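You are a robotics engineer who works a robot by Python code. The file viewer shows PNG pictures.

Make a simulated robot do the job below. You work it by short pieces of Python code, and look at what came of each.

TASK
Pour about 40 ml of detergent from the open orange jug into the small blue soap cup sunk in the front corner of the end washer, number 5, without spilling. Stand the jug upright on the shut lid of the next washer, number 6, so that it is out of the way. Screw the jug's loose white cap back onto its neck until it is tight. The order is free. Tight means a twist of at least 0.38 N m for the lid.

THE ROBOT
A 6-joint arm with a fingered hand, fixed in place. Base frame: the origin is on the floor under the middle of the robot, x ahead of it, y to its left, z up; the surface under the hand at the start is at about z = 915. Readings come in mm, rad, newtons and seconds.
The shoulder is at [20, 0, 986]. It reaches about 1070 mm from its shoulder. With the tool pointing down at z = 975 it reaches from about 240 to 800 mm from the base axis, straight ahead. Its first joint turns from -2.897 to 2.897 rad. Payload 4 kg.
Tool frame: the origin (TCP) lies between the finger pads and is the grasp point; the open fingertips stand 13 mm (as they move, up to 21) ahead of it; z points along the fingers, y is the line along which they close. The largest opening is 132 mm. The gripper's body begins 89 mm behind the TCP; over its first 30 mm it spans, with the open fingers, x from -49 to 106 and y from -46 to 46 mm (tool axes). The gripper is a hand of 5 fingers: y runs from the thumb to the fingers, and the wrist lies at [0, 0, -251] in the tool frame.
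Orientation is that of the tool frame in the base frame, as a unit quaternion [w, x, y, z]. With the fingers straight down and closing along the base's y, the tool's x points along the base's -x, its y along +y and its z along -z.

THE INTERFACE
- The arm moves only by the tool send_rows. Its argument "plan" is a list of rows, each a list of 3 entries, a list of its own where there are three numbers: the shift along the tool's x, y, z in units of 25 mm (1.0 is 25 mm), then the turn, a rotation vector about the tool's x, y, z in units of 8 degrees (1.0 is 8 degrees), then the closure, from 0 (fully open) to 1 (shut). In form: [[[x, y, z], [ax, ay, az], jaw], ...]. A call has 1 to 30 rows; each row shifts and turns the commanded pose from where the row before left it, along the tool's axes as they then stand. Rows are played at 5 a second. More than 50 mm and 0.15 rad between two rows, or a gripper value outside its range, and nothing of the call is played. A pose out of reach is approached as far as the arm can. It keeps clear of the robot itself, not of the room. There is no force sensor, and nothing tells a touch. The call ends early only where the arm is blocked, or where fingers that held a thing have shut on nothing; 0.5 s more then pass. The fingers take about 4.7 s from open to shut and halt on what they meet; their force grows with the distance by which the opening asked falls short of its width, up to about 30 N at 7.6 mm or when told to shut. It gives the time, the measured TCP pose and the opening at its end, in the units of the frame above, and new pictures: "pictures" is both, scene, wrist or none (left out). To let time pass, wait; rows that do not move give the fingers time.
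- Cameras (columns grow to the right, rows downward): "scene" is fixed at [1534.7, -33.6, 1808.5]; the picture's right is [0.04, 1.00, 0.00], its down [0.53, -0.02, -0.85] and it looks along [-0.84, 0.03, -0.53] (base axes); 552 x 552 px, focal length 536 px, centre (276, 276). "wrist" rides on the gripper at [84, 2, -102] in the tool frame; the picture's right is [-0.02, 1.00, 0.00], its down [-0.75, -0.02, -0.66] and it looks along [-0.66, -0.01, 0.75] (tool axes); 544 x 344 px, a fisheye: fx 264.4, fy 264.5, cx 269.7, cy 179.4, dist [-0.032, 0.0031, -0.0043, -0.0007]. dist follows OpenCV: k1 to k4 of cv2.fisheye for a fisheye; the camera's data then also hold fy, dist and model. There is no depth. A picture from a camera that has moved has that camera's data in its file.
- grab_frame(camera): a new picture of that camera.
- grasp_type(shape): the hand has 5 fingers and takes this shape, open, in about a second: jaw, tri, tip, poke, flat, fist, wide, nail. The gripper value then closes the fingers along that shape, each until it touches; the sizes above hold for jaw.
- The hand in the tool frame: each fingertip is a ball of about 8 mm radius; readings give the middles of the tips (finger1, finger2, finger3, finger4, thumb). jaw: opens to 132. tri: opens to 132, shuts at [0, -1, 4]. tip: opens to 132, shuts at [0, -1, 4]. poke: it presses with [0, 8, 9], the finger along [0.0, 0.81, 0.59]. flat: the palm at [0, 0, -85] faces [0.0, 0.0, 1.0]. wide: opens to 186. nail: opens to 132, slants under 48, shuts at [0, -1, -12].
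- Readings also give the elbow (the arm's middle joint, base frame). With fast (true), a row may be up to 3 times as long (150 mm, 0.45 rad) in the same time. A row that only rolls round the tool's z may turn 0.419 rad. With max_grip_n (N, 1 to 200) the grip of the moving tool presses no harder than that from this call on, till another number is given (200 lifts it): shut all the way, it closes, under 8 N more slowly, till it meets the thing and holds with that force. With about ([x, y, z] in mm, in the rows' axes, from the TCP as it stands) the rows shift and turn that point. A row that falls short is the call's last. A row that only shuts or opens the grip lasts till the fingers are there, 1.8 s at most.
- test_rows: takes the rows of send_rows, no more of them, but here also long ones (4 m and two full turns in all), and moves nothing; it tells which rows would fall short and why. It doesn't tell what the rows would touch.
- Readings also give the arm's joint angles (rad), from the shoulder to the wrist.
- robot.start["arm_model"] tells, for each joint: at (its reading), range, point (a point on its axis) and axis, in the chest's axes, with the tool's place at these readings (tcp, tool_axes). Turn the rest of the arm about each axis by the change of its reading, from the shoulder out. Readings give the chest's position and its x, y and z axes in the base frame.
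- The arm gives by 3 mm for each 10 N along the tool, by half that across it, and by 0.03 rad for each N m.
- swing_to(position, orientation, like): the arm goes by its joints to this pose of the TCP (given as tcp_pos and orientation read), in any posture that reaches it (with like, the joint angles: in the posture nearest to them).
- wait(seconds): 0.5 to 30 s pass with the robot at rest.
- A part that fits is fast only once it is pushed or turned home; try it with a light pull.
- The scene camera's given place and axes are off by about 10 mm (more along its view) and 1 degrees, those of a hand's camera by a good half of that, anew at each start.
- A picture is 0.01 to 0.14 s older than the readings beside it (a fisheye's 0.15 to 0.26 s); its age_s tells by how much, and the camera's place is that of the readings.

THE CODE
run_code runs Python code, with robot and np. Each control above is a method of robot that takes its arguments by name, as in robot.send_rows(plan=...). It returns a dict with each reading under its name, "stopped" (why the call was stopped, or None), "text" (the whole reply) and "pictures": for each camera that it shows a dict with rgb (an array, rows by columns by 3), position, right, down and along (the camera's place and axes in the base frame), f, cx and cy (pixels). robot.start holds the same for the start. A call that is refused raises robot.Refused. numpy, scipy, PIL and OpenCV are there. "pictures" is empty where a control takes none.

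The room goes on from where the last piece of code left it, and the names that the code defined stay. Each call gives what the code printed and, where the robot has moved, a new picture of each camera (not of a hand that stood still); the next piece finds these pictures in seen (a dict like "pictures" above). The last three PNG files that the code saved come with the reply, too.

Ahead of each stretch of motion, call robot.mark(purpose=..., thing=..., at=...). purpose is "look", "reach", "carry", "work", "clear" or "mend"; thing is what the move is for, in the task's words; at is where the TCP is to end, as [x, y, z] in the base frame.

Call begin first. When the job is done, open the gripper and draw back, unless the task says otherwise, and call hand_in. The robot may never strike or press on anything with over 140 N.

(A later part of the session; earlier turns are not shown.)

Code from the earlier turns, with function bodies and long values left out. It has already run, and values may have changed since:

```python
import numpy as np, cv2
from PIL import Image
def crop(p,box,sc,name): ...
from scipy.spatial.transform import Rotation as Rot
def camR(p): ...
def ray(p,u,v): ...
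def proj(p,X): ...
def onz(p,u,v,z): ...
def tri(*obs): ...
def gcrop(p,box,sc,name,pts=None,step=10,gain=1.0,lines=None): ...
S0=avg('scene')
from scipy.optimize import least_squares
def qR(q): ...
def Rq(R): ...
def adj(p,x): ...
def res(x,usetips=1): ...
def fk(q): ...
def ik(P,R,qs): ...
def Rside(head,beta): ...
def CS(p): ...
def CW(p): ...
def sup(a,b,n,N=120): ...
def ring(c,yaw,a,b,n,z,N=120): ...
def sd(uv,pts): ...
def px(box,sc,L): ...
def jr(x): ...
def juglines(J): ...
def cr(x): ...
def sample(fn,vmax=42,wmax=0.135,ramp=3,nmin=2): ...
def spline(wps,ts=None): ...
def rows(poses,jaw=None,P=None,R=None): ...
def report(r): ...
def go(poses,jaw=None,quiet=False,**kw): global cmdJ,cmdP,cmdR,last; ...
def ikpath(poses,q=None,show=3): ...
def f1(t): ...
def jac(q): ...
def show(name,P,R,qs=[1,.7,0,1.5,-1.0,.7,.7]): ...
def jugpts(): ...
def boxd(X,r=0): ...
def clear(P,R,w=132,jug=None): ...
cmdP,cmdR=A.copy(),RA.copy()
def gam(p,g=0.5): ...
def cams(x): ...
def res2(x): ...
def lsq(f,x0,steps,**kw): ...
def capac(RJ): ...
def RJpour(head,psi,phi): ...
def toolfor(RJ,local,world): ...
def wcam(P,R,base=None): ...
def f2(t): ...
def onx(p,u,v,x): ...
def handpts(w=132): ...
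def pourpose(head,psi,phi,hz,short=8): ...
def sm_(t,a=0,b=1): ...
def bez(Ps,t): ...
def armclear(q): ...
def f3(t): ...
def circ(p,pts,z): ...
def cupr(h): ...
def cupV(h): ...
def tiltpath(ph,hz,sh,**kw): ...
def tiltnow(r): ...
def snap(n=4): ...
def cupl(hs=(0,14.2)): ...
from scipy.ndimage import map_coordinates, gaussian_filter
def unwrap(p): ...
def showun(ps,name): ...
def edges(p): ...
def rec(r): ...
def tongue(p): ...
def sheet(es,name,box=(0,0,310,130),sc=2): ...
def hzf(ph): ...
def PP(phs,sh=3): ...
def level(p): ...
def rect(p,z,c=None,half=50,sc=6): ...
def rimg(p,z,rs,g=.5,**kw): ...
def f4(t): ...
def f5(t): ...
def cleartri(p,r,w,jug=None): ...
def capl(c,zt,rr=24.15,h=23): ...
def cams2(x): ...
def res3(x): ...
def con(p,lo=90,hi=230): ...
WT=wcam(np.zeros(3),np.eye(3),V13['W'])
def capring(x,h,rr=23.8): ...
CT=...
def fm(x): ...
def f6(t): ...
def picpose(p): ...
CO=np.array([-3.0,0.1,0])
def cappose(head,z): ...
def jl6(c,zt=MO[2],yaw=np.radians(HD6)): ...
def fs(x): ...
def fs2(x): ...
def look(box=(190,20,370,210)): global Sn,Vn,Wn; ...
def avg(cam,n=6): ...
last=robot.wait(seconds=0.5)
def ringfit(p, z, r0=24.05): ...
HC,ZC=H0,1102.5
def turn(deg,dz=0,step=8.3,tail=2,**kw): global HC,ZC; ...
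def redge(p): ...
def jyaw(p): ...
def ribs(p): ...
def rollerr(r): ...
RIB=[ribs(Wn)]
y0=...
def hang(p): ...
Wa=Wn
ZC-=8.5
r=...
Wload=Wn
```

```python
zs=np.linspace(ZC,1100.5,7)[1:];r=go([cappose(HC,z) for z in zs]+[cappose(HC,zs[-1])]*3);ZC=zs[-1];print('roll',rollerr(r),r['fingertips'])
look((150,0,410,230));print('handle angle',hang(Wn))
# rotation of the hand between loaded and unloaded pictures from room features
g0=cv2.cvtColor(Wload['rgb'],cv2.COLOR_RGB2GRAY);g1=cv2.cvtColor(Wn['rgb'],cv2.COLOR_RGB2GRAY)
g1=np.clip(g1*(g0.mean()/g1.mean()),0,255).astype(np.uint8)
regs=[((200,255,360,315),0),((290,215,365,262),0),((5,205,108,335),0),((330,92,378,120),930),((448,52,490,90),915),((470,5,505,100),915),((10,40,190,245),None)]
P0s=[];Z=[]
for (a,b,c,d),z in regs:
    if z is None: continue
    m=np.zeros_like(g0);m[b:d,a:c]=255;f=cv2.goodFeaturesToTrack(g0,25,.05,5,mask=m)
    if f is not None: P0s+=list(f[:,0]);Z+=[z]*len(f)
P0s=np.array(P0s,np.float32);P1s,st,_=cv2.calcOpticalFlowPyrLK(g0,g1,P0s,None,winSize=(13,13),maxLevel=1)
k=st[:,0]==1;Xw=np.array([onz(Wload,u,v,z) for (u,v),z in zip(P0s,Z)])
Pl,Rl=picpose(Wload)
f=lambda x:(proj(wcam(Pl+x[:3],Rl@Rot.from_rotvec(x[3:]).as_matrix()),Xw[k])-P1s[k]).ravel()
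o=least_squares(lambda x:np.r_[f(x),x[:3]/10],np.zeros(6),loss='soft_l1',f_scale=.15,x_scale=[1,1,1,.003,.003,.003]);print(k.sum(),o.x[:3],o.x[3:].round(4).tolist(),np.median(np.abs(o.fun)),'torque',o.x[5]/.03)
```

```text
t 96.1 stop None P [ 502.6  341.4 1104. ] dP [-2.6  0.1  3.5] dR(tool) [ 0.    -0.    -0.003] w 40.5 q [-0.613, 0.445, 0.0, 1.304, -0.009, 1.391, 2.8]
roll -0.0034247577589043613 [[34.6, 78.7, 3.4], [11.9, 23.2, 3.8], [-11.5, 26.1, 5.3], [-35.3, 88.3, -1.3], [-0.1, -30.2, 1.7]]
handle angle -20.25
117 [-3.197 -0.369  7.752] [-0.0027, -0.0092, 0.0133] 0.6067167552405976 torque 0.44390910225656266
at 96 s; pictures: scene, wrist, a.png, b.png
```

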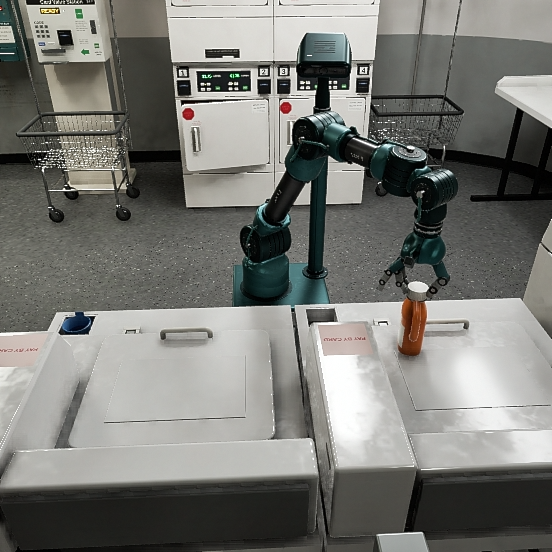

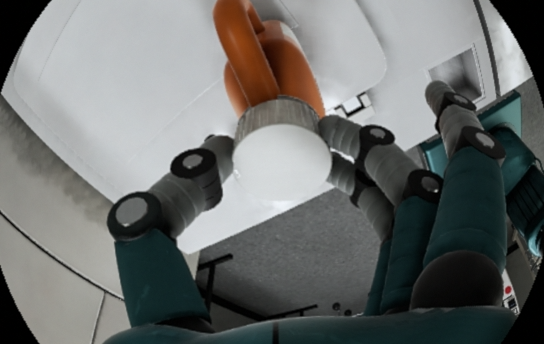

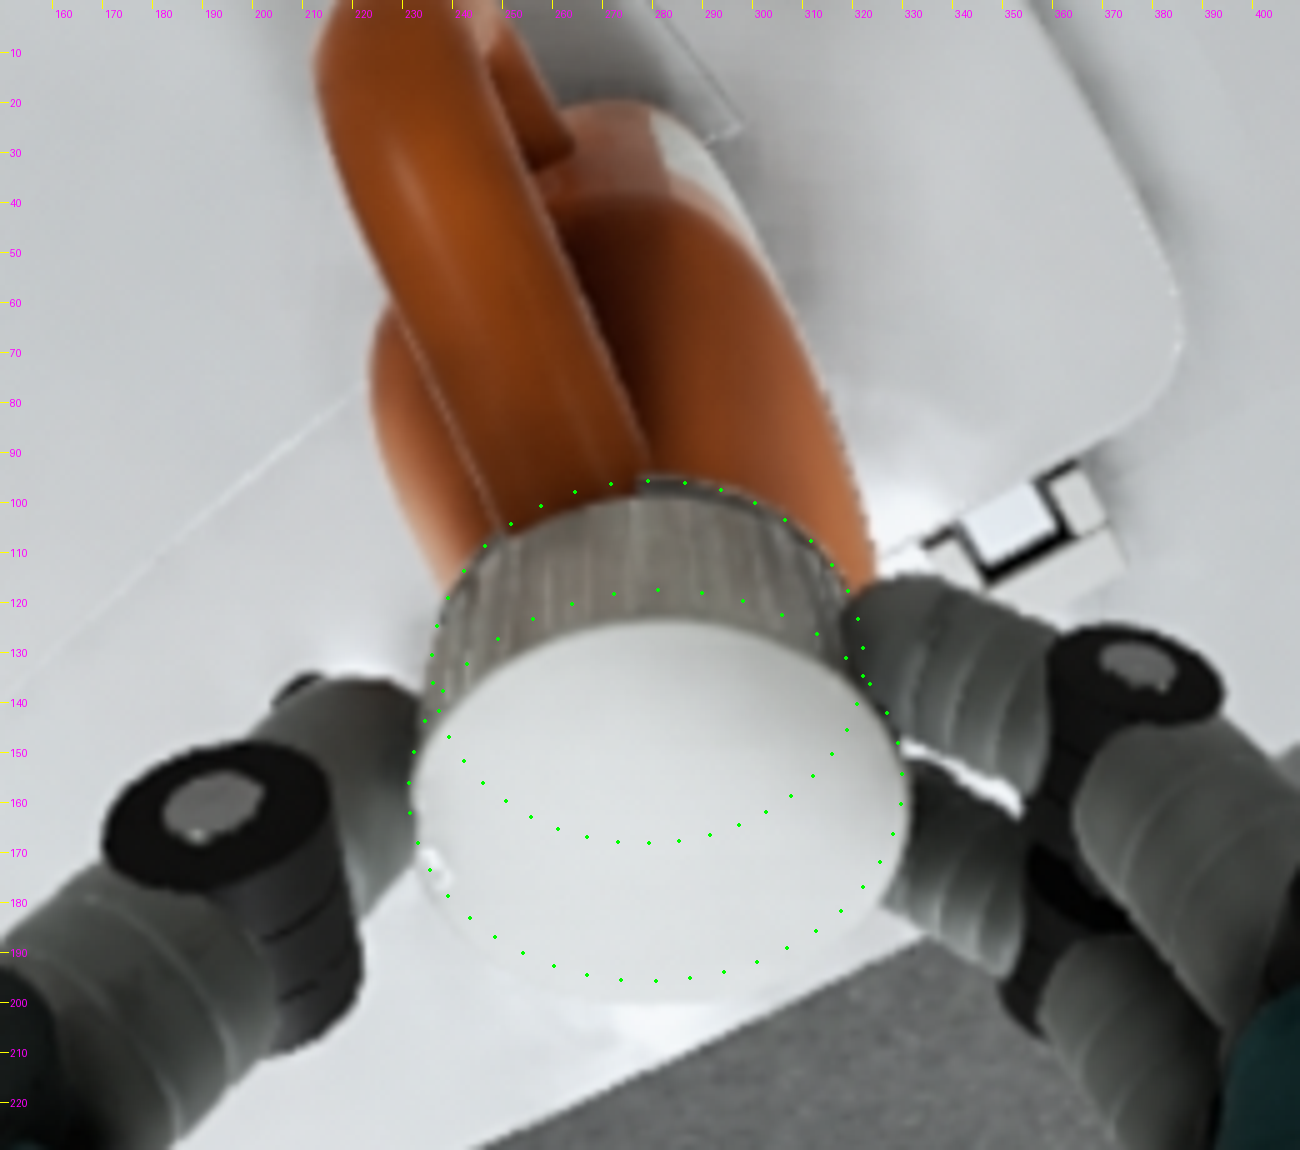

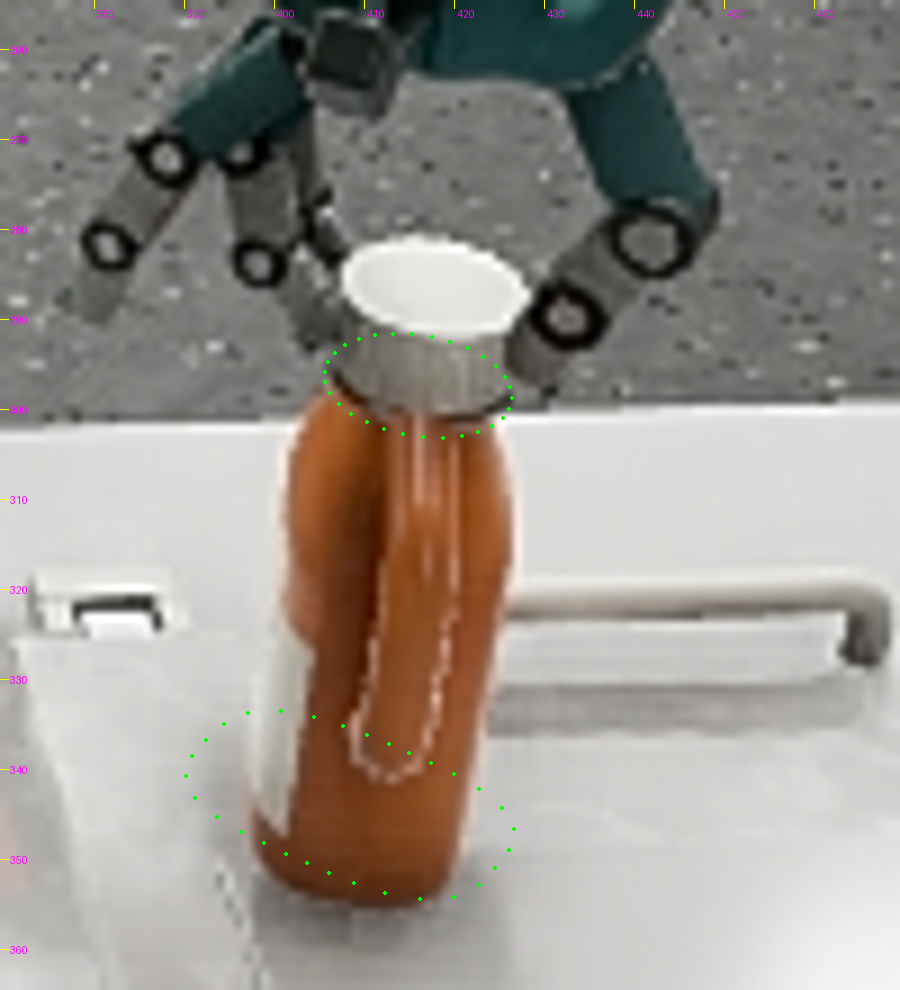

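```python
from scipy.optimize import minimize
pat=[((205,256,235,290),0),((245,300,315,316),0),((333,298,354,314),0),((30,225,75,275),0),((75,285,104,325),0),((338,98,376,119),930),((455,55,488,88),915),((470,8,492,60),915),((290,18,310,38),937),((195,232,260,252),915),((355,40,395,95),937),((60,170,110,205),937)]
G0=gaussian_filter(g0.astype(float),.8);G1=gaussian_filter(g1.astype(float),.8);PX=[]
for (a,b,c,d),z in pat:
    uv=np.array([(u,v) for v in range(b,d) for u in range(a,c)]);PX.append((np.array([onz(Wload,u,v,z) for u,v in uv]),G0[uv[:,1],uv[:,0]]))
nz=lambda a:(a-a.mean())/(np.linalg.norm(a-a.mean())+1e-9)
def fr(x):
    c=wcam(Pl+x[:3],Rl@Rot.from_rotvec(x[3:]).as_matrix());return [nz(map_coordinates(G1,proj(c,X)[:,::-1].T,order=1))-nz(I) for X,I in PX]
for x0 in([-2.5,0,3.6,-.014,-.006,.019],[-3,0,5,-.005,-.009,.012]):
    o=lsq(lambda x:np.concatenate(fr(x)),np.array(x0,float),[.02]*3+[1e-4]*3);print(o.x[:3],o.x[3:].round(4).tolist(),'torque',round(o.x[5]/.03,2),[round(1-(e**2).sum()/2,2) for e in fr(o.x)])
```

```text
[-2.587  0.235  4.583] [-0.0105, -0.0096, 0.0188] torque 0.63 [np.float64(0.99), np.float64(0.99), np.float64(0.99), np.float64(0.98), np.float64(0.97), np.float64(0.99), np.float64(0.98), np.float64(0.94), np.float64(0.92), np.float64(0.99), np.float64(0.98), np.float64(0.94)]
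[-2.605  0.249  4.781] [-0.0101, -0.0093, 0.0182] torque 0.61 [np.float64(0.99), np.float64(0.99), np.float64(0.99), np.float64(0.99), np.float64(0.97), np.float64(0.99), np.float64(0.98), np.float64(0.99), np.float64(0.92), np.float64(0.98), np.float64(0.98), np.float64(0.93)]
at 96 s; pictures: none, as the robot has not moved
```

```python
Pend=np.array([385.,255.,1190.])
robot.mark(purpose='clear',thing='white cap and orange jug',at=Pend.tolist())
r=go([(cmdP.copy(),cmdR.copy())],jaw=0.48)
Ps=cmdP.copy();Rs=cmdR.copy()
ps=sample(lambda t:(bez([Ps,Ps+[0,0,55],Ps+[-25,-18,75],Pend],t),Rs),vmax=24,ramp=3)
ikpath(ps,show=2);js=np.linspace(.43,0,len(ps))
tr=robot.test_rows(plan=rows(ps,js))['text'];print(tr[:60])
if tr.startswith('every'): r=go(ps+ps[-1:]*2,jaw=np.r_[js,0,0])
Vn=snap(6);Wn=CW(Vn['W']);Sn=CS(Vn['S'])
gcrop(gam(Sn,.8),(340,240,500,380),6,'a.png')
gcrop(gam(Sn,.8),(0,270,300,400),4.5,'b.png')
d=np.abs(Sn['rgb'].astype(float)*(S0['rgb'].mean((0,1))/Sn['rgb'].mean((0,1)))-S0['rgb']).max(-1)
Image.fromarray(np.clip(d*4,0,255).astype(np.uint8)).resize((1104,1104)).save('c.png')
```

```text
t 97.9 stop None P [ 502.6  341.7 1103.8] dP [-2.6  0.4  3.3] dR(tool) [ 0.006 -0.002 -0.003] w 68.6 q [-0.611, 0.443, 0.0, 1.307, -0.019, 1.386, 2.81]
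0 [ 505.  341. 1108.] [-0.61  0.45  0.    1.29  0.    1.41  2.79] 0.0 wristz [1373. 1359.]
2 [ 497.  336. 1142.] [-0.61  0.42  0.    1.23  0.    1.48  2.79] 0.0 wristz [1400. 1393.]
4 [ 470.  316. 1167.] [-0.61  0.34  0.    1.29  0.    1.51  2.79] 0.0 wristz [1424. 1419.]
6 [ 437.  292. 1180.] [-0.61  0.24  0.    1.4   0.    1.5   2.79] 0.0 wristz [1437. 1431.]
8 [ 402.  267. 1187.] [-0.61  0.15  0.    1.51  0.    1.48  2.79] 0.0 wristz [1446. 1438.]
10 [ 385.  255. 1190.] [-0.61  0.1   0.    1.56  0.    1.48  2.79] 0.0 wristz [1449. 1441.]
every row is in reach
fingertips at the last pose, as now be
t 101.0 stop None P [ 382.8  252.8 1190.7] dP [-2.2 -2.2  0.7] dR(tool) [ 0.006 -0.002 -0.003] w 132.1 q [-0.602, 0.094, 0.0, 1.569, -0.037, 1.475, 2.817]
at 101 s; pictures: scene, wrist, a.png, b.png, c.png
```

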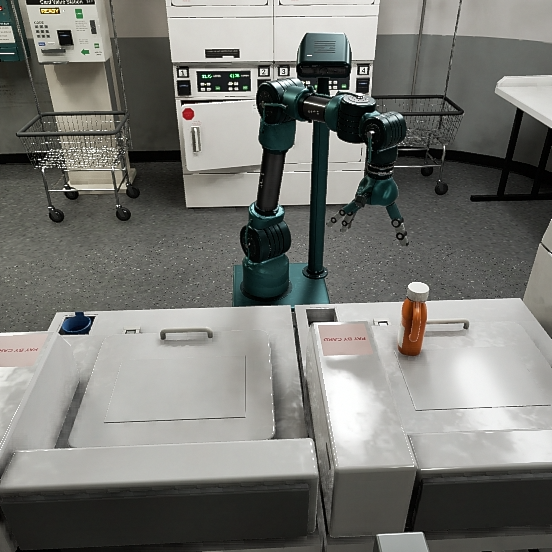

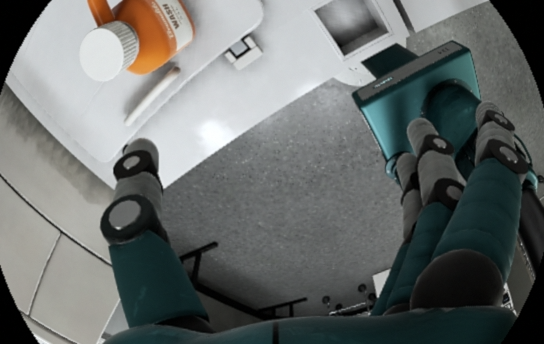

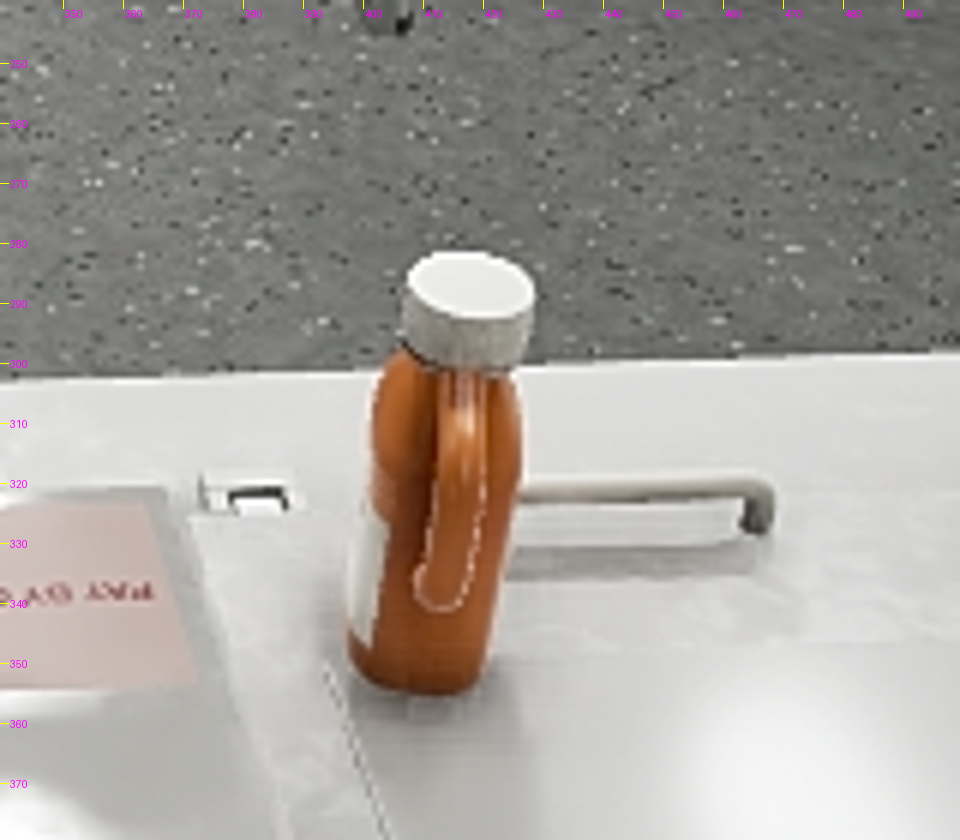

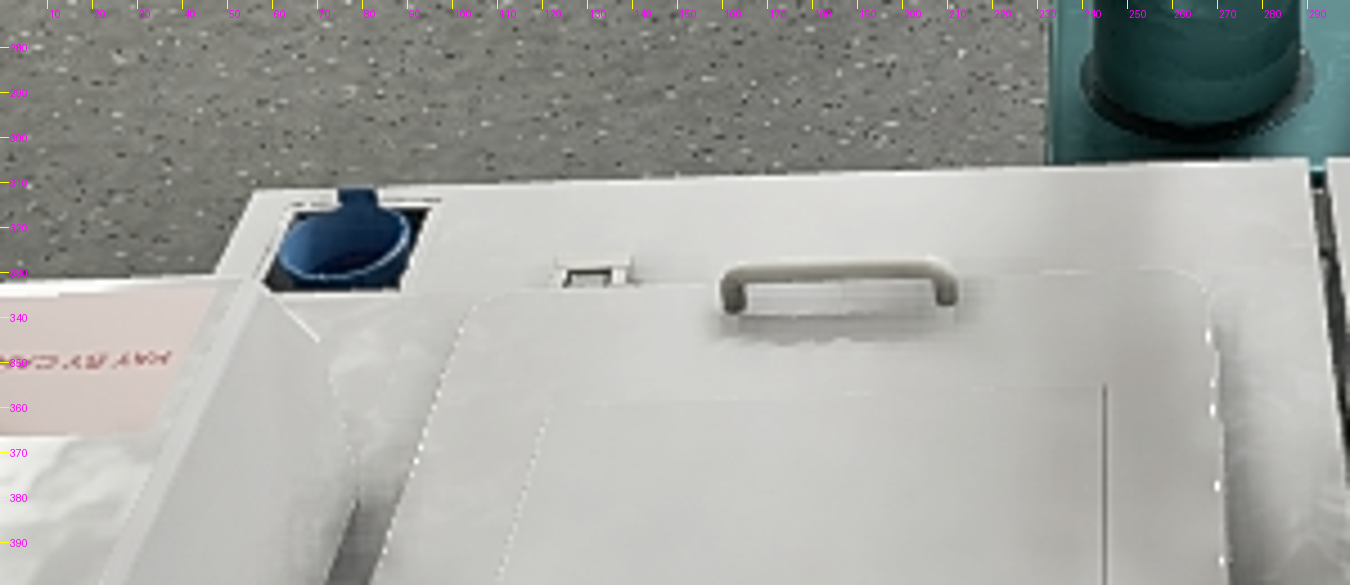

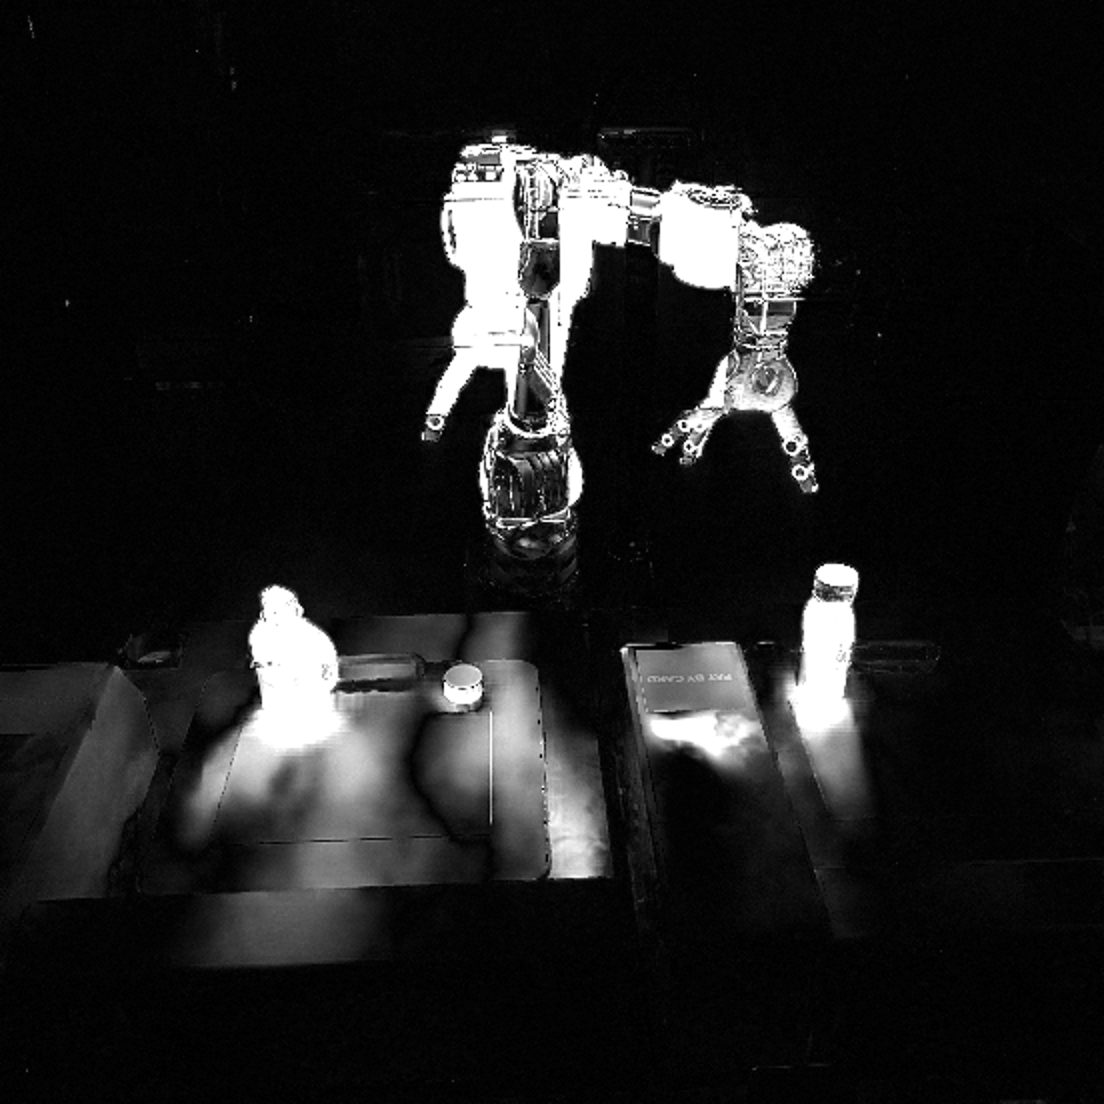

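Request:
hand_in()

```text
Handed in.
```

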